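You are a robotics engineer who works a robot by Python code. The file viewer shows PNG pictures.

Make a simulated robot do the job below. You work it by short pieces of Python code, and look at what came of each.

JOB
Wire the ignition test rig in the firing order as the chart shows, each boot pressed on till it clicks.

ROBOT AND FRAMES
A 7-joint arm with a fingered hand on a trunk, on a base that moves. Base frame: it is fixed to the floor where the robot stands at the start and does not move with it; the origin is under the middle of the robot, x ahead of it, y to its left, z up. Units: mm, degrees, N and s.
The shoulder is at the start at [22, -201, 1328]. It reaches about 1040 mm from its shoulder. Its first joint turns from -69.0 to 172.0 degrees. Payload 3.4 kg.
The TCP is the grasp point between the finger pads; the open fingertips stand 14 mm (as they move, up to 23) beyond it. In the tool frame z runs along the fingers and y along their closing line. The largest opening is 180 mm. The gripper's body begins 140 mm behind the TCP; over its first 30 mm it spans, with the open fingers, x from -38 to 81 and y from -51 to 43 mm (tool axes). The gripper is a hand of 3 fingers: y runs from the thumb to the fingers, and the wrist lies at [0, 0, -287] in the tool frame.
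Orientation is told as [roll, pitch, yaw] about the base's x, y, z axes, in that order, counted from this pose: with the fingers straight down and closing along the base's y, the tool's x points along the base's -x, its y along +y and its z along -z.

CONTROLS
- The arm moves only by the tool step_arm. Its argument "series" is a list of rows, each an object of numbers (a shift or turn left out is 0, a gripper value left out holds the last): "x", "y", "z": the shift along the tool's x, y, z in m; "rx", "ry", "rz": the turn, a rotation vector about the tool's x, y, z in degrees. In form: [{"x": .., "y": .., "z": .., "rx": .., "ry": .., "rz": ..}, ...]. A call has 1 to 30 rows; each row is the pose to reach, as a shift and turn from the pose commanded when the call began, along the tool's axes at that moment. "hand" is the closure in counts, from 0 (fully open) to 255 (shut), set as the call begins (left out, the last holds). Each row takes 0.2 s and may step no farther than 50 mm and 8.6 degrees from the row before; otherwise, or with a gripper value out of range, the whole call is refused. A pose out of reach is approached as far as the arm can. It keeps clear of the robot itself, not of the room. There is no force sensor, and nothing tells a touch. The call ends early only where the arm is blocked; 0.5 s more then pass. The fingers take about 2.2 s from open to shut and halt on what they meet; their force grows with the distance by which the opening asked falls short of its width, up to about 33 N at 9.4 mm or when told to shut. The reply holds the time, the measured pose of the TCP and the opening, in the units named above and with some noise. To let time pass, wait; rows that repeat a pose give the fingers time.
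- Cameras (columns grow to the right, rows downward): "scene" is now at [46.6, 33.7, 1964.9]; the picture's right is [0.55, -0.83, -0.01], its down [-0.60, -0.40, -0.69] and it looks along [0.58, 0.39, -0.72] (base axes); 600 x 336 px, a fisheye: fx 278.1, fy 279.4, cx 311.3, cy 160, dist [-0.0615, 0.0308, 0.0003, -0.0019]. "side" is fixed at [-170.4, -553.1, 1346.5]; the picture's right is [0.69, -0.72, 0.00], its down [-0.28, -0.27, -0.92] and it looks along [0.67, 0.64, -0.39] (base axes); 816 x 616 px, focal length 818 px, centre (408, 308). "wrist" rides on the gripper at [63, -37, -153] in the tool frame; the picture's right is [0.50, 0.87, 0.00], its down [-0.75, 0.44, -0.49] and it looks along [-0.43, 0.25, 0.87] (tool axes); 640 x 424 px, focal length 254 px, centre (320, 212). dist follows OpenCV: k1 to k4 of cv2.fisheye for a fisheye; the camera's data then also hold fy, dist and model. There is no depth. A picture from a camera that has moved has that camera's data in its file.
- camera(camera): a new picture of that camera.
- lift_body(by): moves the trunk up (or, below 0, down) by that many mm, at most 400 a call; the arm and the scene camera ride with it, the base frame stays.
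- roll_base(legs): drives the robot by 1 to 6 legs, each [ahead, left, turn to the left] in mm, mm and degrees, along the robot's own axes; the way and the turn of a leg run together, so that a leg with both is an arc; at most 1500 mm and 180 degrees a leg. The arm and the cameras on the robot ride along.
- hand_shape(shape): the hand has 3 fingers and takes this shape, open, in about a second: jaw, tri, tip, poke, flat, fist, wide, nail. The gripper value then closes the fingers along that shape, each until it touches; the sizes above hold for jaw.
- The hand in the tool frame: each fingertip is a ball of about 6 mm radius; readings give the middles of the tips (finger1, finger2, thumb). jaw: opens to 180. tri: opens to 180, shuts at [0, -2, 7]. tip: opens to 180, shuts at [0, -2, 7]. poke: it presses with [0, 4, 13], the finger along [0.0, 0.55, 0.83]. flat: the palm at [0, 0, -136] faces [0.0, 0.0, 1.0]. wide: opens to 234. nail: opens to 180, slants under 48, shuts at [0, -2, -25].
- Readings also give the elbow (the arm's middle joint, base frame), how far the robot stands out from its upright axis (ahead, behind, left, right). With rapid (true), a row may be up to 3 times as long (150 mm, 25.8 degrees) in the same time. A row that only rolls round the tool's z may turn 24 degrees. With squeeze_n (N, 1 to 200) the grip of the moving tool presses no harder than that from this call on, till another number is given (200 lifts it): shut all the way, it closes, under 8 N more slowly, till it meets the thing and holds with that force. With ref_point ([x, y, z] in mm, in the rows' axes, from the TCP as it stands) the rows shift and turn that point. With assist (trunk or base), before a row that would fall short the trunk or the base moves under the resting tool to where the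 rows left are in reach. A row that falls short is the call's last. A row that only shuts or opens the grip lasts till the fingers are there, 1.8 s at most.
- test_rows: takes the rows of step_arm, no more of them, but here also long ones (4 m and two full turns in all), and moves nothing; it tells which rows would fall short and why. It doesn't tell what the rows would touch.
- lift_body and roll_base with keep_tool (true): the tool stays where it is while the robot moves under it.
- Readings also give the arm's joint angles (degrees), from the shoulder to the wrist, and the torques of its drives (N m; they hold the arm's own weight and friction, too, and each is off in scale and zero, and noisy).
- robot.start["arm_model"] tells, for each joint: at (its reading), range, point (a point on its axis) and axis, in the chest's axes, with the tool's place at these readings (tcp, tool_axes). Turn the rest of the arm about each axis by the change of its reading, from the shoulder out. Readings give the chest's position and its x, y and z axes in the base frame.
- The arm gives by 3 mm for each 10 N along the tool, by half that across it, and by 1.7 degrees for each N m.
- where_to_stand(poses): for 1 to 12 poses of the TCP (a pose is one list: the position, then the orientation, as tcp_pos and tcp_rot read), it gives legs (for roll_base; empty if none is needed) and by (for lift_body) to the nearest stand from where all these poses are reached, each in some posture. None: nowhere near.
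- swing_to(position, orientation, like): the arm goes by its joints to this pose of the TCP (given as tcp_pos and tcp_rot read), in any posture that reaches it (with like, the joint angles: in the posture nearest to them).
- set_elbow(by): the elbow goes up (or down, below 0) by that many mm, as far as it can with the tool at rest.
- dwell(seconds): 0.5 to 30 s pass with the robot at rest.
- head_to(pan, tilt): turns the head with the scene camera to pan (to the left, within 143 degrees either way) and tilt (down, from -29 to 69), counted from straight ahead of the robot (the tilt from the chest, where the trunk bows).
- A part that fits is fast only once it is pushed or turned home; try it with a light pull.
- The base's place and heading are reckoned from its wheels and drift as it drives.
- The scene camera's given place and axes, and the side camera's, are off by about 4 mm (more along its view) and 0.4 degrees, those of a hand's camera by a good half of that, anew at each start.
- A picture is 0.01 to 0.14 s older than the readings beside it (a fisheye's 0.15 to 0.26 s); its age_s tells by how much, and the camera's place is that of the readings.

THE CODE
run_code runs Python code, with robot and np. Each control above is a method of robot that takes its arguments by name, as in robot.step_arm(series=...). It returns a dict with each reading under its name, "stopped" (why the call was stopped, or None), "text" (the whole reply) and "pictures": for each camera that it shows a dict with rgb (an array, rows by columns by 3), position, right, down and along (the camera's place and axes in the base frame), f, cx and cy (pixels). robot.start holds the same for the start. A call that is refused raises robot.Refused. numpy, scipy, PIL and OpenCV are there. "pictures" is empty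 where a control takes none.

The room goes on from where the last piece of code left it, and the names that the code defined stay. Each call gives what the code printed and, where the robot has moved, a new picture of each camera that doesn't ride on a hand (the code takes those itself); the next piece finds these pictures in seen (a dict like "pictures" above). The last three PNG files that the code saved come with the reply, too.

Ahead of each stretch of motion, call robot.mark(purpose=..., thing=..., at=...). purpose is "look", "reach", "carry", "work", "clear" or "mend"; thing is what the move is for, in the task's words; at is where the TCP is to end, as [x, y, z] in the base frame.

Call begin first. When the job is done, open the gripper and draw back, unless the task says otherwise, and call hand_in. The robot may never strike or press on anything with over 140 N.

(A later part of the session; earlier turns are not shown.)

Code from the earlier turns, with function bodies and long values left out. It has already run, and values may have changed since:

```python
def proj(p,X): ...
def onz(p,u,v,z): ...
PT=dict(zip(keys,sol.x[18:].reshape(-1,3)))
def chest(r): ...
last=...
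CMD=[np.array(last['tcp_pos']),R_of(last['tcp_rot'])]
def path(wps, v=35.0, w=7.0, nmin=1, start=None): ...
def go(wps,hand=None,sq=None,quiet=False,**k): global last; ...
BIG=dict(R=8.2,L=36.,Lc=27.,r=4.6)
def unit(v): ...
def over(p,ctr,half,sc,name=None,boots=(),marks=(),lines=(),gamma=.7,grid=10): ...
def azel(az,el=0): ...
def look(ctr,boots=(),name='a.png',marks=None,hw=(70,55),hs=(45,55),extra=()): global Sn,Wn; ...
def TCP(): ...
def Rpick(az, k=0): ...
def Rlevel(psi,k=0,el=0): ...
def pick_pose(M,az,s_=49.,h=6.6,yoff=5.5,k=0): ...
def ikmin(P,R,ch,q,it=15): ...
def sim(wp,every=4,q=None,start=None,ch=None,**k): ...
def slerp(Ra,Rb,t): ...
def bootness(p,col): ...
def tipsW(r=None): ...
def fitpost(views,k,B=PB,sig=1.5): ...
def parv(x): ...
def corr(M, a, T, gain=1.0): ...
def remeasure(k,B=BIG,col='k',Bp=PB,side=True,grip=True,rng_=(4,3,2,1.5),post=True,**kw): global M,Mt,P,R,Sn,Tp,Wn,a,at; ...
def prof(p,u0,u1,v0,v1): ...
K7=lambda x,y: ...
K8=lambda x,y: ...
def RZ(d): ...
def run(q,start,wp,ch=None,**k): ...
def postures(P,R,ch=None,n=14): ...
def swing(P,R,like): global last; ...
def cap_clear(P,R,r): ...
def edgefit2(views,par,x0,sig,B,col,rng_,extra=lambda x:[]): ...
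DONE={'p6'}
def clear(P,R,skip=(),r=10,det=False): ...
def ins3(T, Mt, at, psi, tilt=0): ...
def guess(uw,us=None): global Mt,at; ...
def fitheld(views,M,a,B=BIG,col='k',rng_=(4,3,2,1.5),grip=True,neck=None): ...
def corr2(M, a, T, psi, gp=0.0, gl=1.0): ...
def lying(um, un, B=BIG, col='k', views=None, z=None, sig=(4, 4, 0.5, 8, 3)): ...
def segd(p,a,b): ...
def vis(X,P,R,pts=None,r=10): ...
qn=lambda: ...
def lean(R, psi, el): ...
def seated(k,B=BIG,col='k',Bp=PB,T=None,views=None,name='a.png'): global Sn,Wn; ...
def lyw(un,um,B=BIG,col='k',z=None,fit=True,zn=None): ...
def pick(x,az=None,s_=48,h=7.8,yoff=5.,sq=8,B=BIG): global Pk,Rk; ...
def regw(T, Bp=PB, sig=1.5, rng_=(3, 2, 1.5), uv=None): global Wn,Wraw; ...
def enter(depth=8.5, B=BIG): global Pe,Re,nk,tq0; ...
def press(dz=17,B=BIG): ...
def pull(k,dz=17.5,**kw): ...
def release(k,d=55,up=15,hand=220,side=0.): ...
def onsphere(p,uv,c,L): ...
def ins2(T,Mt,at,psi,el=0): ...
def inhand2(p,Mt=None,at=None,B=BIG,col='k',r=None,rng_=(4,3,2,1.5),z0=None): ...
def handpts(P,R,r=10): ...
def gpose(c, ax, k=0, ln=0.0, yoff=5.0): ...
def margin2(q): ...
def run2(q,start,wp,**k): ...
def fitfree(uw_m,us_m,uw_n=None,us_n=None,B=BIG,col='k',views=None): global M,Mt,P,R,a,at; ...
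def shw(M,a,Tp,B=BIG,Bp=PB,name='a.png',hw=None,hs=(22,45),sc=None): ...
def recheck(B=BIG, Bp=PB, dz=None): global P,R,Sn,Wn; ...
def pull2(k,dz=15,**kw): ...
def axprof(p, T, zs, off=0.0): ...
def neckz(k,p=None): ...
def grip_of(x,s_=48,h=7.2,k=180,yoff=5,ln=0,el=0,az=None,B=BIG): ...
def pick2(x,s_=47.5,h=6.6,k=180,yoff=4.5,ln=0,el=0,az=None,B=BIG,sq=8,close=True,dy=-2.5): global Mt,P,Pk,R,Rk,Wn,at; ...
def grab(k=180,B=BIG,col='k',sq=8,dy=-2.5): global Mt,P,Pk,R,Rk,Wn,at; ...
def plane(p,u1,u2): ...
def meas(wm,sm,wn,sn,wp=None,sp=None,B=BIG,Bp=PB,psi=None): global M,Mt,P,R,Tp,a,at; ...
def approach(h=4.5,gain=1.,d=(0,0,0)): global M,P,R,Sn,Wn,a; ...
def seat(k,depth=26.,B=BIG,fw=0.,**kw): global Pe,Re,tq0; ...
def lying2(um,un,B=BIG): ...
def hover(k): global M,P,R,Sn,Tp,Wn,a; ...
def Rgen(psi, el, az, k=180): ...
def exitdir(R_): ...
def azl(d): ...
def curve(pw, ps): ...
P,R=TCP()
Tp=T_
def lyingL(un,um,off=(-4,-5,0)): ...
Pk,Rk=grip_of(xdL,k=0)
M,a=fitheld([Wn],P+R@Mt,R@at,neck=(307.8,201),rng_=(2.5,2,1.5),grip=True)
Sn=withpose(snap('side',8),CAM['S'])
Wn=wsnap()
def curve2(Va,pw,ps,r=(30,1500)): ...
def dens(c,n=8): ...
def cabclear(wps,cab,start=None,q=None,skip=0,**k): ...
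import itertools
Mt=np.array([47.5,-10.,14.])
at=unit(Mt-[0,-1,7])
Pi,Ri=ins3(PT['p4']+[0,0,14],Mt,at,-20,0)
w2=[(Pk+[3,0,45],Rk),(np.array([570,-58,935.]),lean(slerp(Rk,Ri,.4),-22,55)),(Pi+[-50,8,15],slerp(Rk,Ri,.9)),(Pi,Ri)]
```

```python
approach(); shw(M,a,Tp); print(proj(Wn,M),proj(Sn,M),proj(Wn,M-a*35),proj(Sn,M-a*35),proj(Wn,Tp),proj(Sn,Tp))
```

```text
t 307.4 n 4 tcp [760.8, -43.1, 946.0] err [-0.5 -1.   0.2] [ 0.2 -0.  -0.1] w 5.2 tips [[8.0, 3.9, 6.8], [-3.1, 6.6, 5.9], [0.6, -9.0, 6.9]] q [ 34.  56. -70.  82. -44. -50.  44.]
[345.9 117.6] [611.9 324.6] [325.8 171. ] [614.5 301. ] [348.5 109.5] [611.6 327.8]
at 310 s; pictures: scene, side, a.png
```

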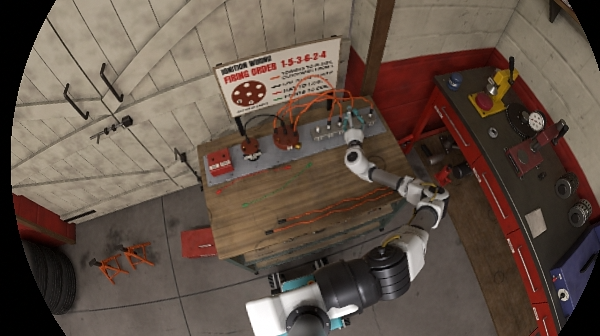

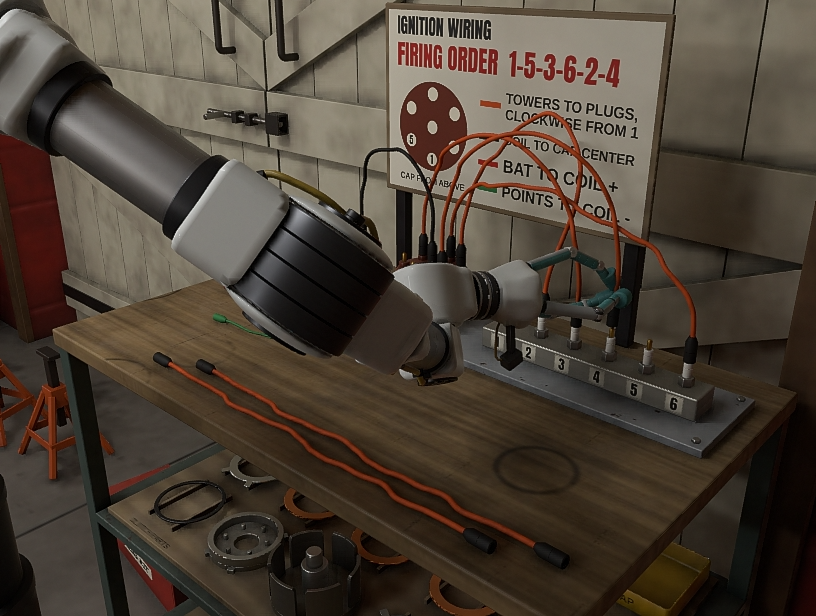

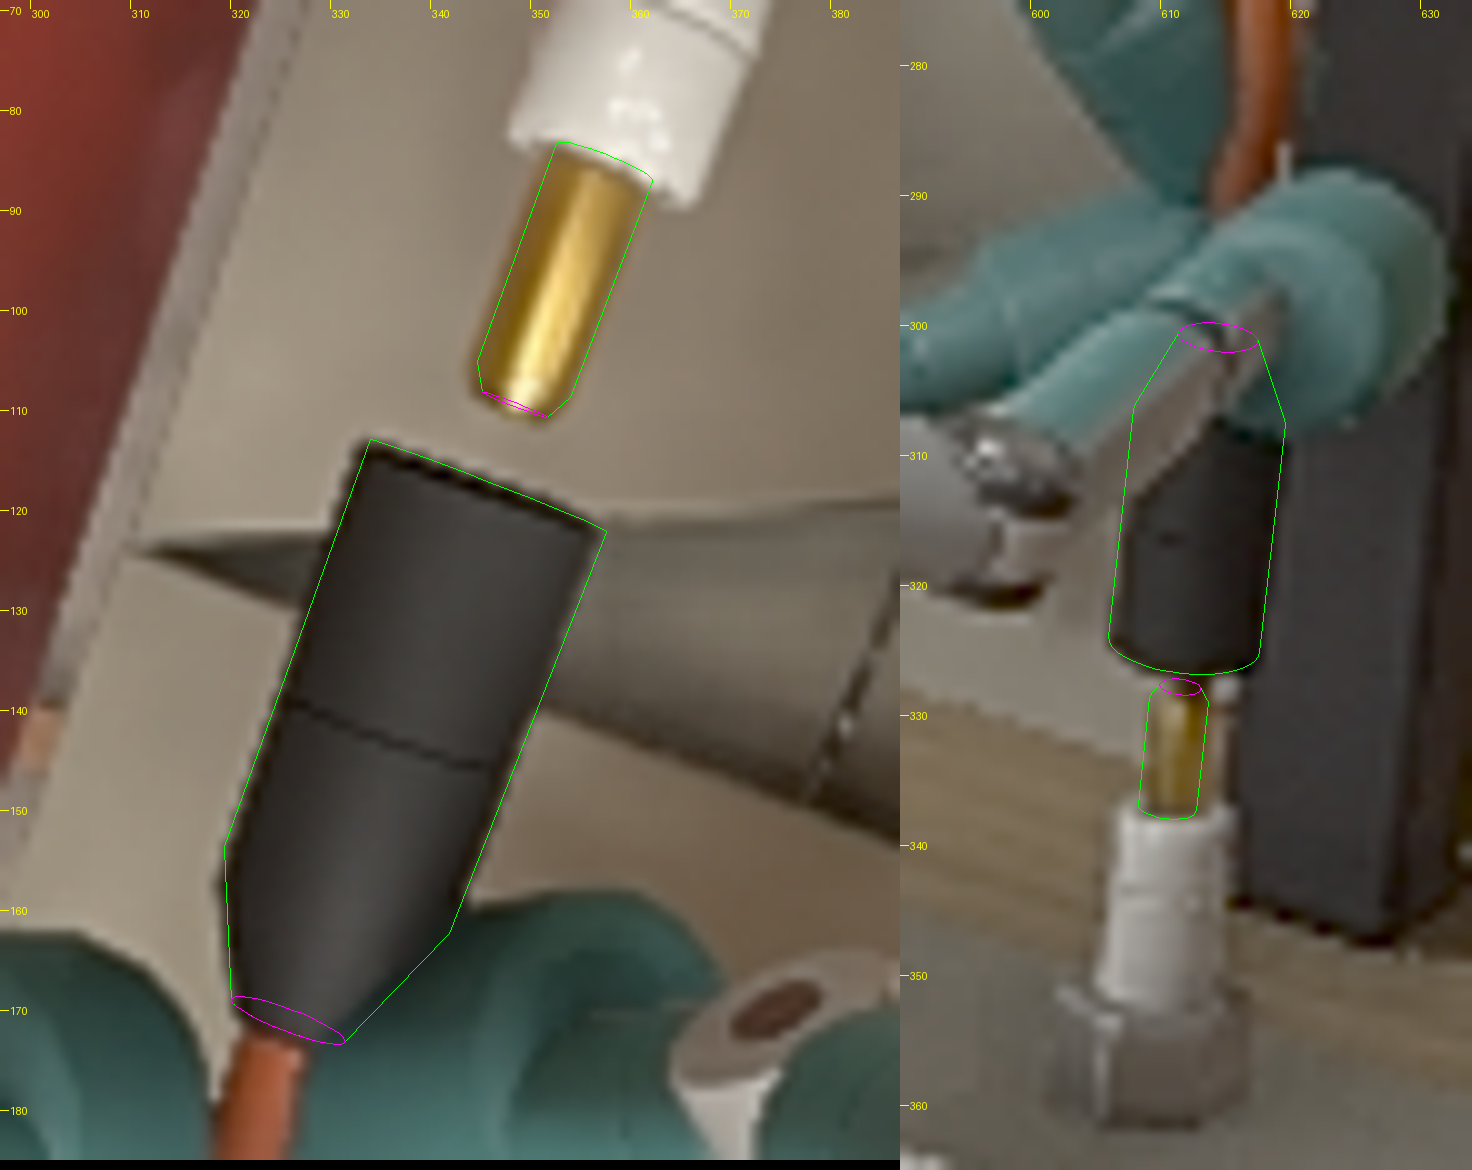

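```python
meas((345.2,118.0),(612.2,324.8),(325.4,171.7),(614.9,301.2),(348.1,110.2),(611.6,328.0))
seat('plug 4',depth=25.)
```

```text
mouth-post [ 0.5 -0.1  4.7] post [765.5 -47.4 891.4] res [array([-0.1, -0.5]), array([-0.1, -0.2])] [array([-0.1, -0.5]), array([-0.1, -0.2])] 
lean along/left [-0.6 -0.2] tool mouth [ 47.1 -10.8  14.2] neck [13.  -4.8  9.4]
t 312.2 n 9 tcp [759.3, -42.8, 923.4] err [-1.1 -0.8  7.3] [-0.1 -0.8 -0.1] w 5.4 tips [[6.1, 6.8, 7.2], [-2.6, 8.2, 6.1], [0.6, -9.0, 6.9]] q [ 34.  54. -72.  77. -48. -50.  48.]
mouth by hand - post [  1.   -1.4 -17.4] actual-cmd [-0.2 -1.7  7.7] dtorq [-8.7 -4.1 -6.7 -1.4  2.   3.  -0. ]
at 312 s; pictures: scene, side, a.png
```

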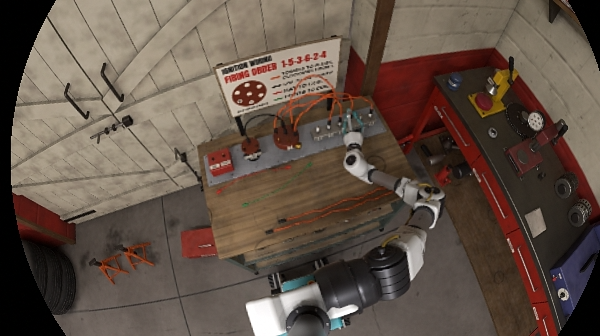

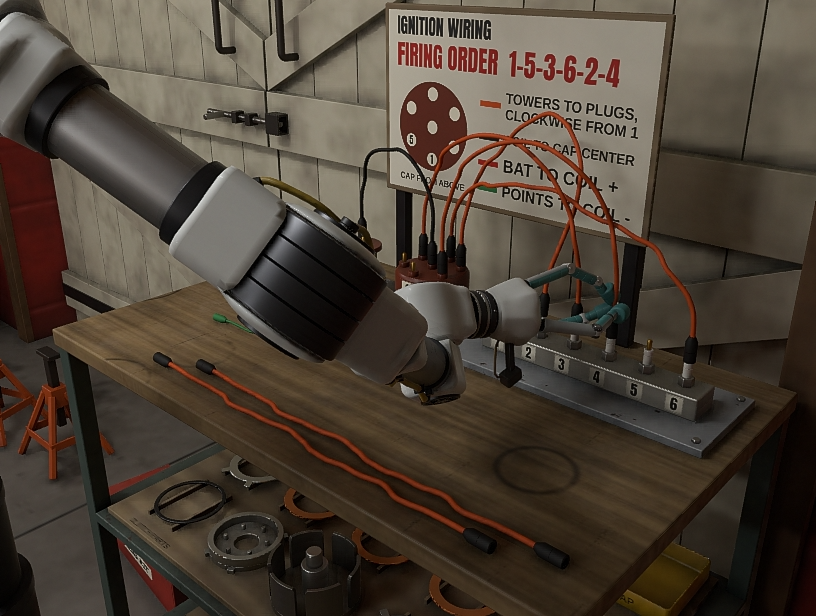

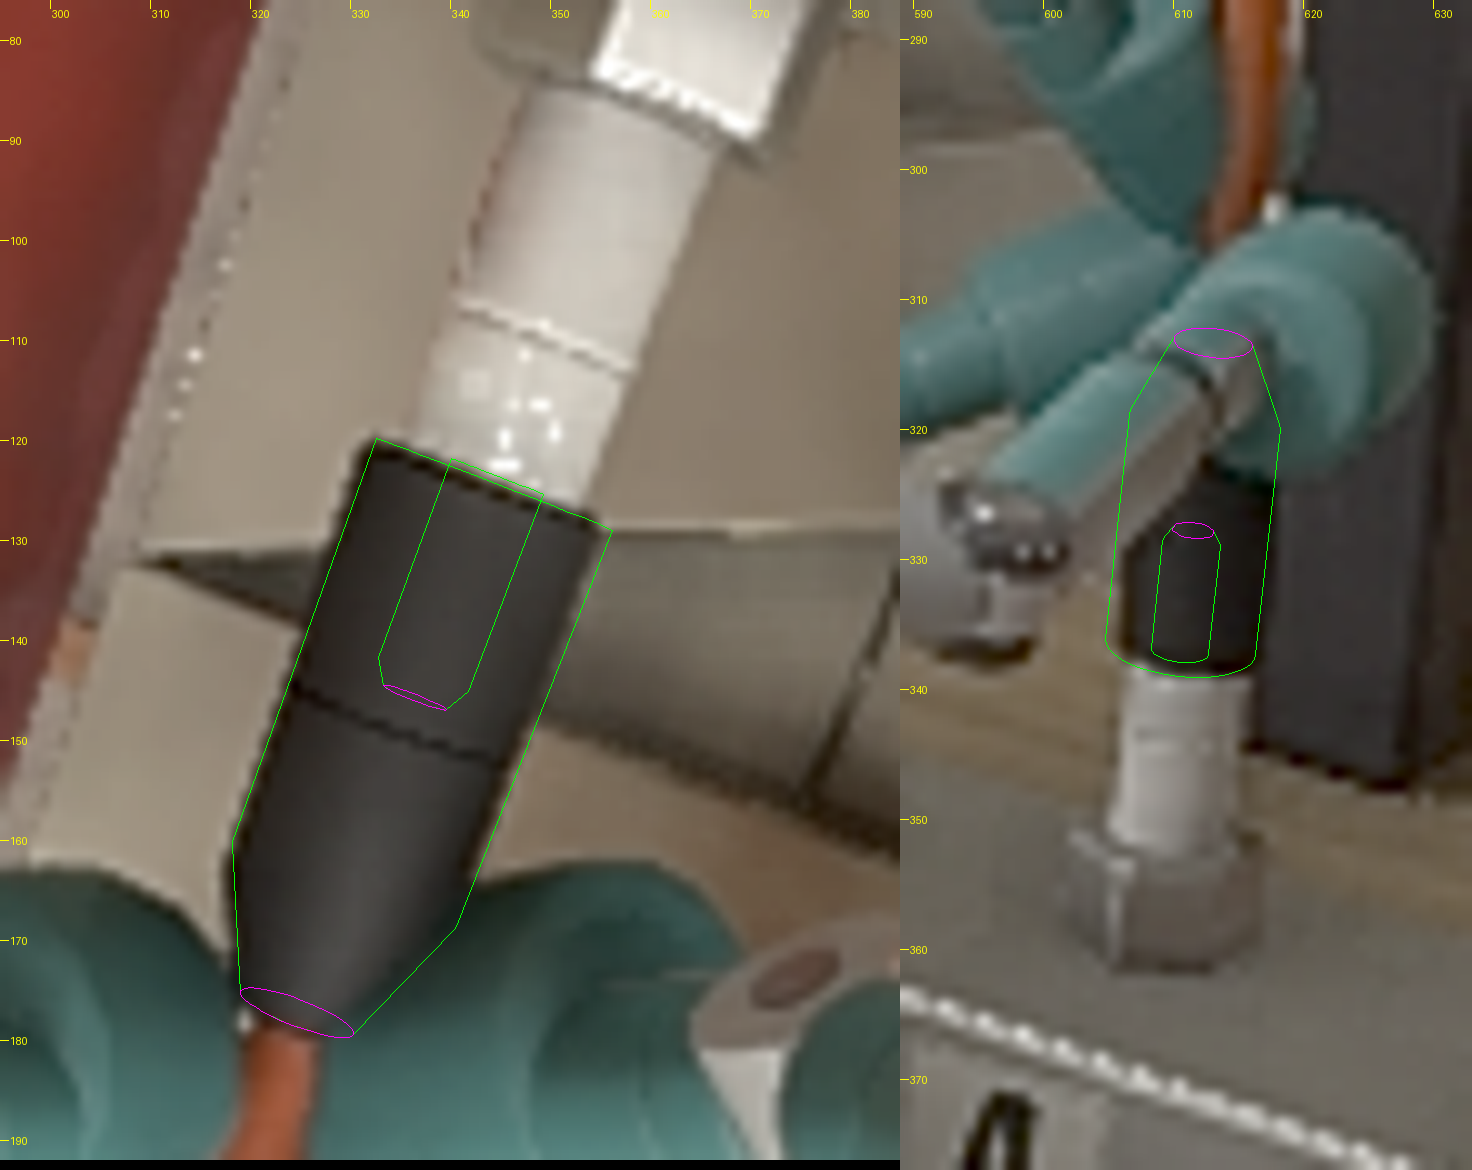

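```python
pull2('plug 4',15.5)
```

```text
t 313.4 n 4 tcp [759.3, -42.2, 930.1] err [-1.1 -0.2 -1.5] [0.2 0.1 0. ] w 5.4 tips [[6.3, 5.2, 7.4], [-2.5, 6.6, 5.8], [0.6, -9.0, 6.9]] q [ 34.  55. -72.  80. -46. -50.  46.]
mouth by hand - post [ -0.1  -1.1 -12.4] actual-cmd [-0.4 -1.8 -2.8] dtorq [ 0.5 -0.3  1.3  0.8 -0.2 -0.2 -0.1]
at 313 s; pictures: scene, side, a.png
```

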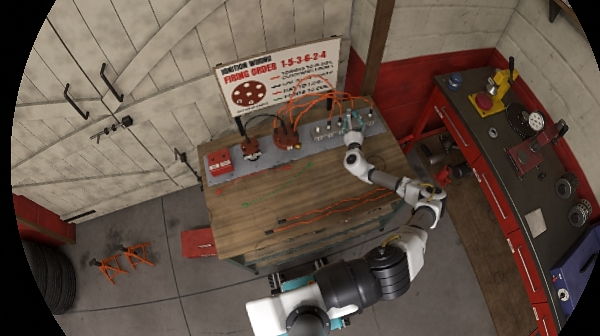

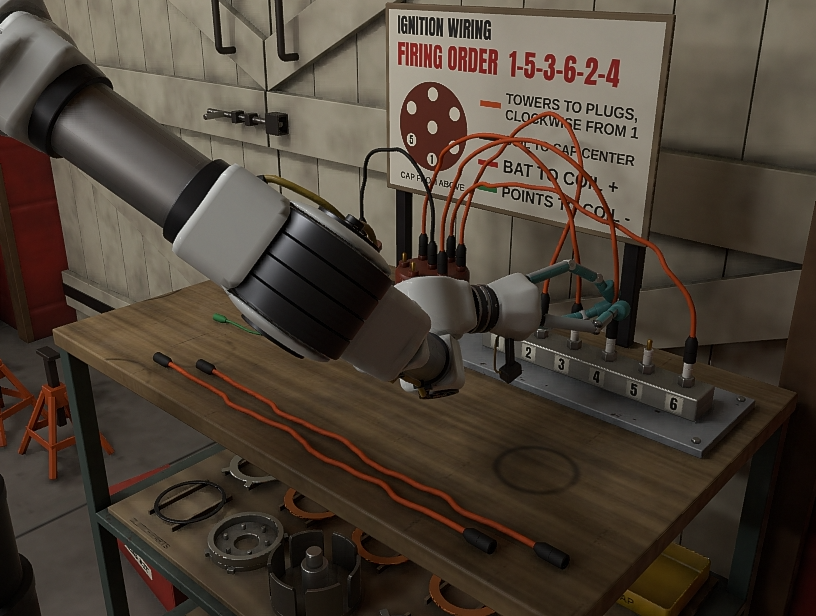

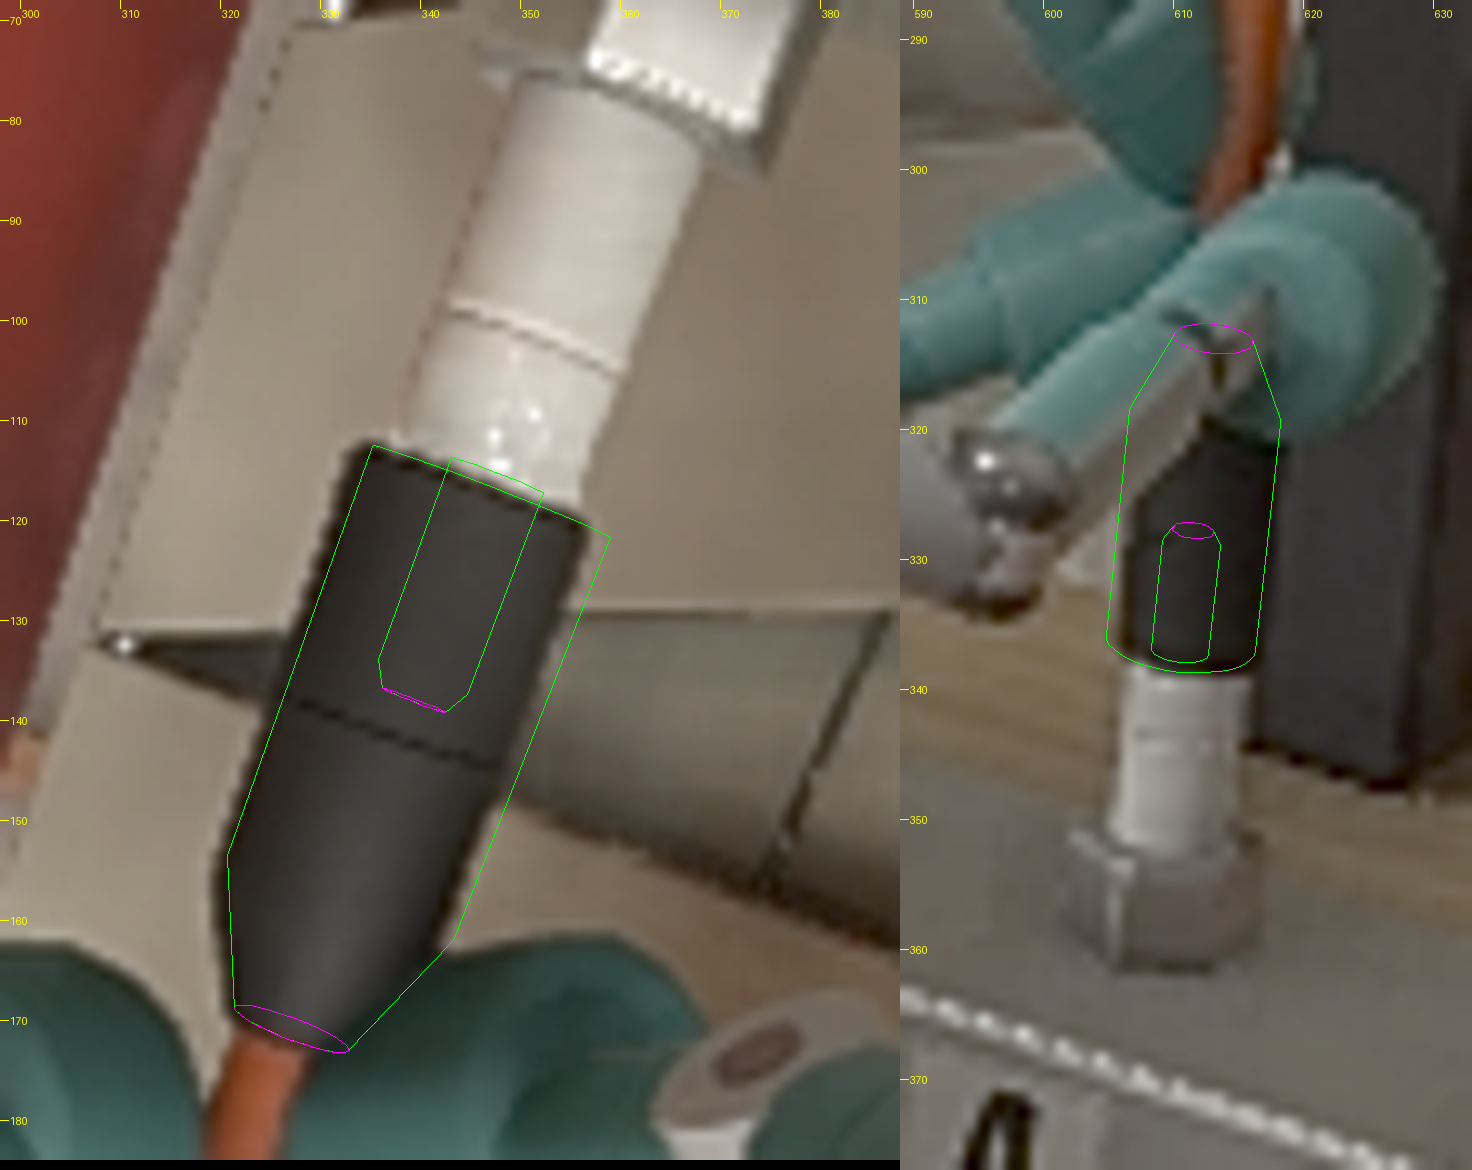

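```python
pull2('plug 4',2.5)
```

```text
t 314.0 n 3 tcp [761.0, -42.3, 929.2] err [ 0.6 -0.3 -4.9] [0.4 0.2 0.2] w 5.5 tips [[6.3, 5.2, 7.4], [-2.5, 6.6, 5.8], [-0.8, -9.9, 7.0]] q [ 34.  55. -71.  80. -46. -50.  46.]
mouth by hand - post [ -0.3  -1.2 -11. ] actual-cmd [-0.7 -1.9 -3.8] dtorq [ 4.8  0.9  4.1  2.1 -1.  -1.  -0. ]
at 314 s; pictures: scene, side, a.png
```

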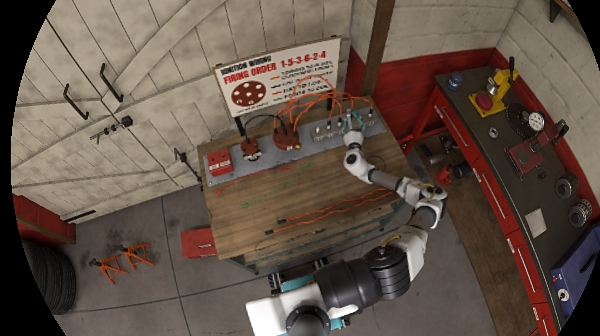

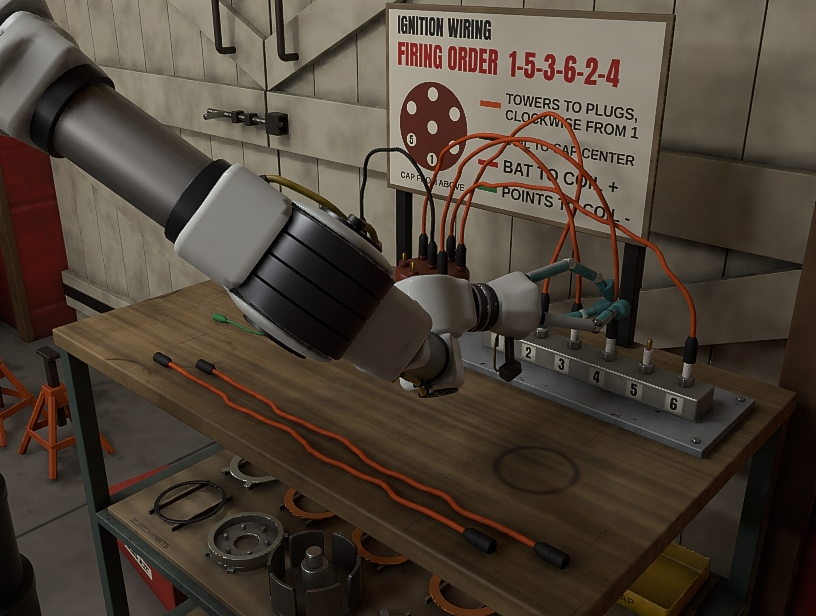

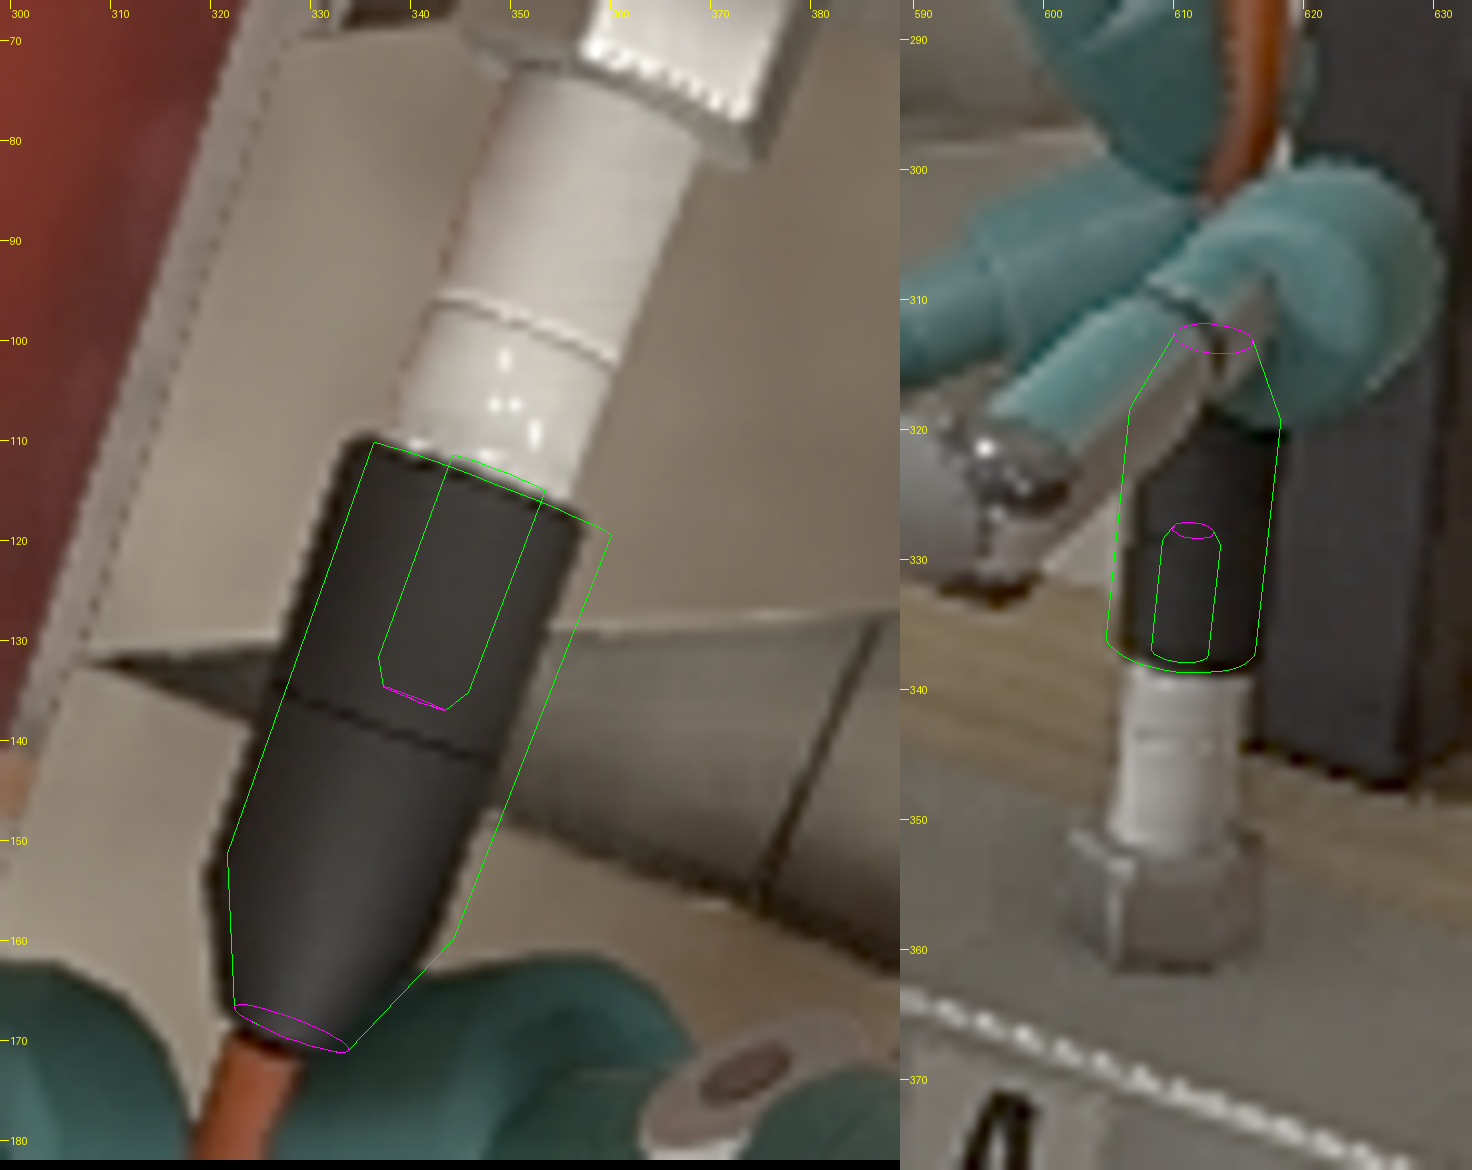

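```python
DONE.add('p4')
D0=set(DONE)
ch=chest(last)
qL={0:np.array([73,28,-130,95,-16,-98,-148.]),180:np.array([73,28,-130,95,-16,-98,35.])}
for k_,other in (('t1',None),('t1','t5'),('t5',None),('t5','t1')):
    DONE.clear();DONE.update(D0|({other} if other else set()))
    for k in (0,180):
        Mt_=np.array([-46.5,-11.5,10.]) if k==0 else np.array([48,-2,12.]);at_=unit(Mt_-[0,-1,7])
        o=[]
        for psi in (-45,-35,-25,-15,-5):
            Pi,Ri=ins3(PT[k_]+[0,0,-15],Mt_,at_,psi,0);q,e,pts=ikmin(Pi+[0,0,20],Ri,ch,qL[k],30)
            o.append((psi,clear(Pi,Ri,skip=(k_,))[0],[float(v) for v in vis(PT[k_],Pi+[0,0,20],Ri,pts)],round(float(margin2(q)))))
        print(k_,other,k);[print('    ',z) for z in o]
DONE.clear();DONE.update(D0)
```

```text
t1 None 0
     (-45, ('t5', 24.9), [26.4, 116.0], 0)
     (-35, ('t5', 29.1), [22.9, 99.0], 2)
     (-25, ('t4', 29.2), [18.4, 87.0], 8)
     (-15, ('t4', 28.0), [12.4, 83.0], 16)
     (-5, ('t4', 27.0), [6.8, 77.0], 11)
t1 None 180
     (-45, ('cap', 19.7), [34.7, 110.0], 0)
     (-35, ('cap', 21.8), [34.6, 92.0], 3)
     (-25, ('cap', 24.0), [33.4, 79.0], 10)
     (-15, ('cap', 25.4), [29.7, 76.0], 18)
     (-5, ('cap', 26.8), [23.7, 73.0], 15)
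t1 t5 0
     (-45, ('t5', 7.2), [26.4, 116.0], 0)
     (-35, ('t5', 12.8), [22.9, 99.0], 2)
     (-25, ('t5', 18.0), [18.4, 87.0], 8)
     (-15, ('t5', 22.2), [12.4, 83.0], 16)
     (-5, ('t5', 25.3), [6.8, 77.0], 11)
t1 t5 180
     (-45, ('t5', 15.9), [34.7, 110.0], 0)
     (-35, ('t5', 20.5), [34.6, 92.0], 3)
     (-25, ('t5', 23.9), [33.4, 79.0], 10)
     (-15, ('cap', 25.4), [29.7, 76.0], 18)
     (-5, ('cap', 26.8), [23.7, 73.0], 15)
t5 None 0
     (-45, ('neg', 22.5), [26.8, 137.0], 1)
     (-35, ('cap', 26.0), [23.4, 110.0], 4)
     (-25, ('cap', 23.9), [19.0, 92.0], 10)
     (-15, ('t1', 20.1), [13.2, 85.0], 17)
     (-5, ('t1', 13.8), [7.6, 78.0], 13)
t5 None 180
     (-45, ('coil', 21.2), [34.7, 131.0], 2)
     (-35, ('cap', 28.6), [34.7, 103.0], 6)
     (-25, ('cap', 28.7), [34.3, 85.0], 11)
     (-15, ('cap', 28.5), [30.7, 77.0], 19)
     (-5, ('tc', 28.1), [25.1, 73.0], 17)
t5 t1 0
     (-45, ('neg', 22.5), [26.8, 137.0], 1)
     (-35, ('t1', 21.6), [23.4, 110.0], 4)
     (-25, ('t1', 17.8), [19.0, 92.0], 10)
     (-15, ('t1', 12.7), [13.2, 85.0], 17)
     (-5, ('t1', 6.6), [7.6, 78.0], 13)
t5 t1 180
     (-45, ('coil', 21.2), [34.7, 131.0], 2)
     (-35, ('t1', 21.3), [34.7, 103.0], 6)
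     (-25, ('t1', 17.4), [34.3, 85.0], 11)
     (-15, ('t1', 13.3), [30.7, 77.0], 19)
     (-5, ('t1', 10.1), [25.1, 73.0], 17)
at 314 s; pictures: none, as the robot has not moved
```

```python
DONE.discard('p4')
x=lyingL((213.5,370.5),(200.5,364.5))
over(Sn,(190,362),(50,30),12,'a.png',boots=[(x[:3],azel(x[3]),BIG)])
Pk_,Rk_=grip_of(x,k=180,h=7.2)
Pr=CMD[0]-CMD[1][:,2]*55+[0,0,15]
for pm,el,ps_ in itertools.product([(590,100,950),(570,130,930)],(45,60),(-10,-30)):
    Pm=np.array(pm,float);Rm=lean(slerp(CMD[1],Rk_,.5),ps_,el)
    wps=[(Pr,CMD[1]),(Pm,Rm),(Pk_+[25,-40,70],slerp(Rm,Rk_,.85)),(Pk_+[0,0,28],Rk_)]
    q,info,pts=run2(qn(),CMD,wps);print(pm,el,ps_,q.round(),info,vis(x[:3],wps[-1][0],Rk_,pts))
Mt_=np.array([48,-2,12.]);at_=unit(Mt_-[0,-1,7]);Pi,Ri=ins3(PT['t5']+[0,0,14],Mt_,at_,-20,0)
w2=[(Pk_+[0,0,45],Rk_),(np.array([540,350,940.]),lean(slerp(Rk_,Ri,.4),-15,55)),(Pi+[-50,15,15],slerp(Rk_,Ri,.9)),(Pi,Ri)]
q2,info,pts=run2(q,wps[-1],w2);print(q2.round(),info,Pi)
```

```text
[404.  383.1 807. ] [401.9 413.3 807. ] [397.6 413.  807.   94.    0. ]
(590, 100, 950) 45 -10 [  33.   30.  -67.  127.   44. -108.   76.] {'mg': 5, 'mx': 8, 'err': 0.0, 'q6': 52, 'ez': 1042, 'tot': 350} (np.float64(14.2), 16)
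(590, 100, 950) 45 -30 [  28.   27.  -62.  127.   40. -111.   72.] {'mg': 0, 'mx': 8, 'err': 17.7, 'q6': 52, 'ez': 1022, 'tot': 349} (np.float64(14.2), -13)
(590, 100, 950) 60 -10 [  36.   32.  -70.  128.   46. -105.   78.] {'mg': 8, 'mx': 10, 'err': 0.0, 'q6': 52, 'ez': 1057, 'tot': 381} (np.float64(14.2), 34)
(590, 100, 950) 60 -30 [  29.   28.  -62.  127.   41. -111.   72.] {'mg': 0, 'mx': 9, 'err': 0.0, 'q6': 52, 'ez': 1025, 'tot': 382} (np.float64(14.2), -9)
(570, 130, 930) 45 -10 [  30.   29.  -64.  127.   42. -110.   73.] {'mg': 2, 'mx': 8, 'err': 0.0, 'q6': 52, 'ez': 1030, 'tot': 340} (np.float64(14.2), 0)
(570, 130, 930) 45 -30 [  27.   26.  -60.  127.   39. -112.   70.] {'mg': 0, 'mx': 8, 'err': 26.5, 'q6': 52, 'ez': 1016, 'tot': 340} (np.float64(14.2), -21)
(570, 130, 930) 60 -10 [  34.   31.  -68.  128.   45. -107.   76.] {'mg': 6, 'mx': 9, 'err': 0.0, 'q6': 52, 'ez': 1048, 'tot': 365} (np.float64(14.2), 24)
(570, 130, 930) 60 -30 [  28.   27.  -61.  127.   40. -112.   71.] {'mg': 0, 'mx': 9, 'err': 6.1, 'q6': 52, 'ez': 1020, 'tot': 365} (np.float64(14.2), -15)
[  66.   22. -117.   92.  -16.  -99.   35.] {'mg': 0, 'mx': 6, 'err': 6.6, 'q6': 99, 'ez': 1023, 'tot': 283} [726.5 318.2 984.4]
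at 314 s; pictures: a.png
```

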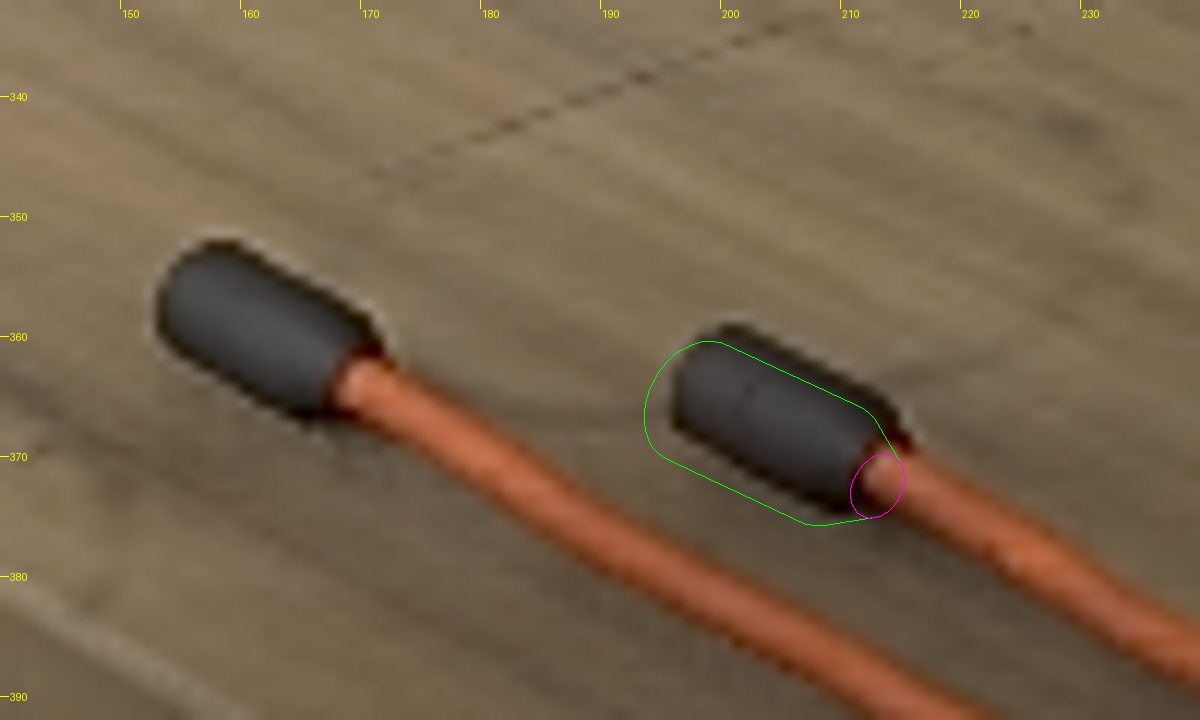

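```python
def pathclear(wps,start=None,skip=(),n0=0,**k):
    o=[clear(P_,R_,skip=skip)[0] for P_,R_ in path(wps,start=start,**k)][n0:];return o
Pm=np.array((590,100,950.));Rm=lean(slerp(CMD[1],Rk_,.5),-5,60)
wps=[(Pm,Rm),(Pk_+[25,-40,70],slerp(Rm,Rk_,.85)),(Pk_+[0,0,28],Rk_)]
st=(CMD[0]-CMD[1][:,2]*55+[0,0,15],CMD[1]);print(pathclear(wps,st))
release('p4')
robot.mark(purpose='reach',thing='left boot of the next orange lead',at=Pk_.round().tolist())
go(wps,hand=218)
look(x[:3]-azel(x[3])*30,boots=[(x[:3],azel(x[3]),BIG)])
print(neckz('p4'),proj(Wn,x[:3]),proj(Wn,x[:3]-azel(x[3])*35))
```

```text
[('p3', 55.2), ('p3', 61.4), ('p3', 70.0), ('p3', 81.0), ('p3', 92.6), ('p2', 105.0), ('p2', 113.9), ('p2', 127.0), ('table', 135.2), ('table', 132.7), ('table', 128.5), ('table', 123.0), ('table', 116.5), ('table', 109.0), ('table', 100.4), ('table', 90.6), ('table', 79.1), ('table', 64.5), ('table', 41.4), ('table', 29.0)]
t 315.6 n 3 tcp [760.1, -40.9, 933.2] err [-0.3  1.1  0.6] [ 0.2 -0.  -0.1] w 25.3 tips [[16.1, 9.5, 7.9], [-16.1, 8.6, 6.8], [1.1, -18.7, 7.8]] q [ 34.  55. -71.  80. -46. -50.  46.]
t 317.0 n 4 tcp [709.6, -25.1, 956.1] err [ 0.5 -1.2 -1.1] [ 0.2 -0.   0.1] w 25.3 tips [[16.1, 9.5, 7.9], [-15.6, 9.5, 6.7], [1.1, -18.7, 7.8]] q [ 30.  61. -70.  94. -44. -58.  42.]
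t 321.9 n 20 tcp [405.8, 364.7, 843.0] err [-0.1 -0.8  1.4] [ 0.1 -0.1  0.1] w 26.0 tips [[16.9, 10.4, 6.5], [-18.0, 9.9, 6.8], [1.1, -18.7, 7.8]] q [  42.   33.  -76.  128.   49. -102.   82.]
22.8 [351.6 112.6] [325.8 155.6]
at 322 s; pictures: scene, side, a.png
```

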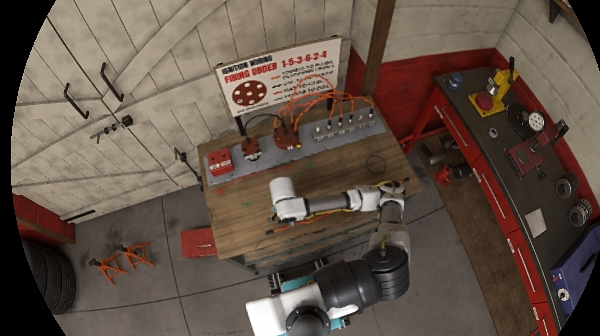

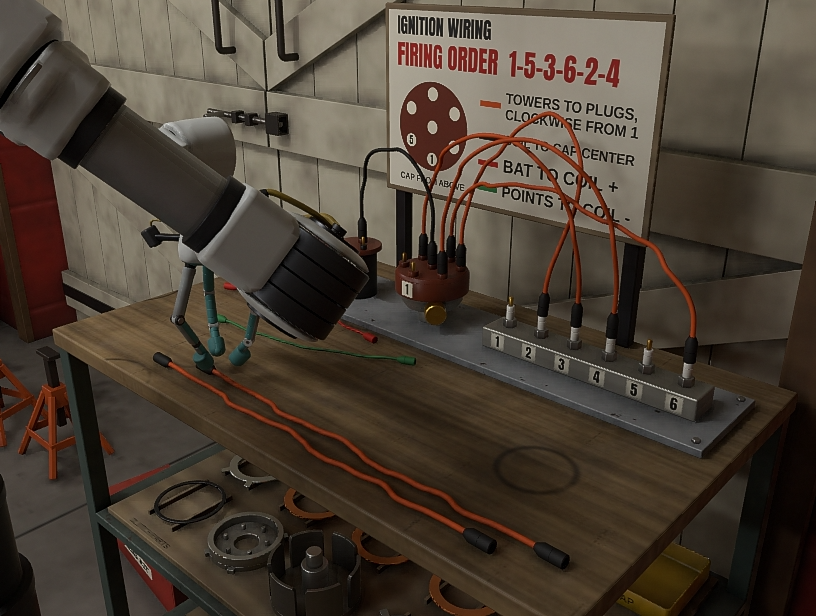

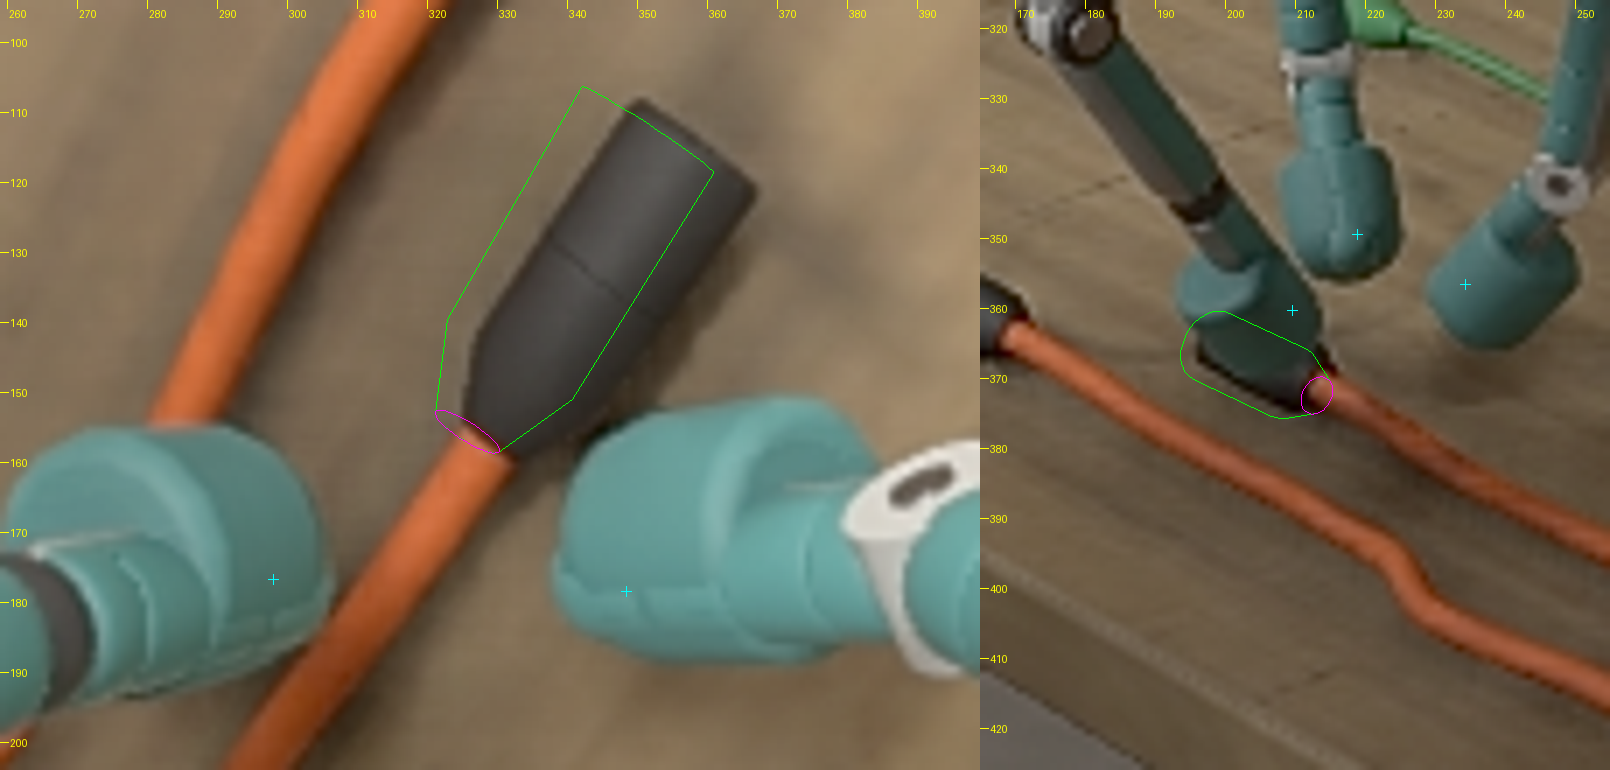

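```python
x=lyw((328.8,156.8),(358.3,114.5))
print([onz(Wn,*u,803).round(1) for u in [(317,96),(297,125),(285,152),(262,197)]],[onz(Wn,*u,805).round(1) for u in [(315,176),(297,200)]])
Pk_,Rk_=grip_of(x,47.5,6.9,180,4.5);f=handpts(Pk_,Rk_,17)
```

```text
neck [402.4 378.7 807. ] mouth [402.2 414.6 807. ] len 36.0 az 90.3
edges [137] res 0.21 [402.6 414.7 807.1  90.3   0.4]
[array([372.2, 408.1, 803. ]), array([370.8, 384.2, 803. ]), array([373.5, 362.3, 803. ]), array([376.6, 318.6, 803. ])] [array([402.7, 359.4, 805. ]), array([401.9, 333.3, 805. ])]
at 322 s; pictures: none, as the robot has not moved
```

```python
def pick3(x,s_=47.5,h=6.9,k=180,yoff=4.5,ln=0,el=0,az=None,B=BIG,sq=8,close=True,dy=-2.5,hand=None,col='k'):
    global Pk,Rk,Mt,at,Wn,P,R
    E=TCP()[0]-CMD[0];print('E',E);E[2]=.4
    Pk,Rk=grip_of(x,s_,h,k,yoff,ln,el,az,B);Pk=Pk-E
    go([(Pk-Rk[:,2]*13,Rk),(Pk,Rk)],v=12,nmin=3,hand=hand);print(last['joint torques'])
    if close: grab(k,B,col=col,sq=sq,dy=dy)
pick3(x,h=6.9,hand=224,yoff=4.0,dy=-2.0)
```

```text
E [-0.  -1.9  2.4]
t 323.3 n 4 tcp [406.2, 368.6, 813.9] err [-0.6 -0.6  1. ] [ 0.   0.  -0.2] w 22.2 tips [[13.7, 8.0, 6.1], [-14.5, 7.7, 7.1], [-0.1, -17.9, 6.6]] q [ 40.  32. -76. 125.  46. -99.  84.]
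[13.4, -0.51, 4.84, 2.84, -0.63, 0.12, -0.07]
t 325.3 n 9 tcp [404.8, 369.4, 814.7] err [-0.   0.2  1.8] [ 0.1  0.  -0.2] w 3.6 tips [[6.2, 5.2, 7.9], [-5.5, 6.2, 6.5], [-0.3, -8.8, 7.9]] q [ 40.  32. -76. 125.  46. -99.  84.]
edges [126] res 0.19 in hand: mouth [47.6 -5.6  7.7] axis [99.8 -6.7  0.9] at grip [ 0.  -2.4  7.3]
[ 1.4 -0.7  2.8] [12.7, 0.27, 4.62, 2.96, -0.59, 0.21, -0.11]
at 325 s; pictures: scene, side, a.png
```

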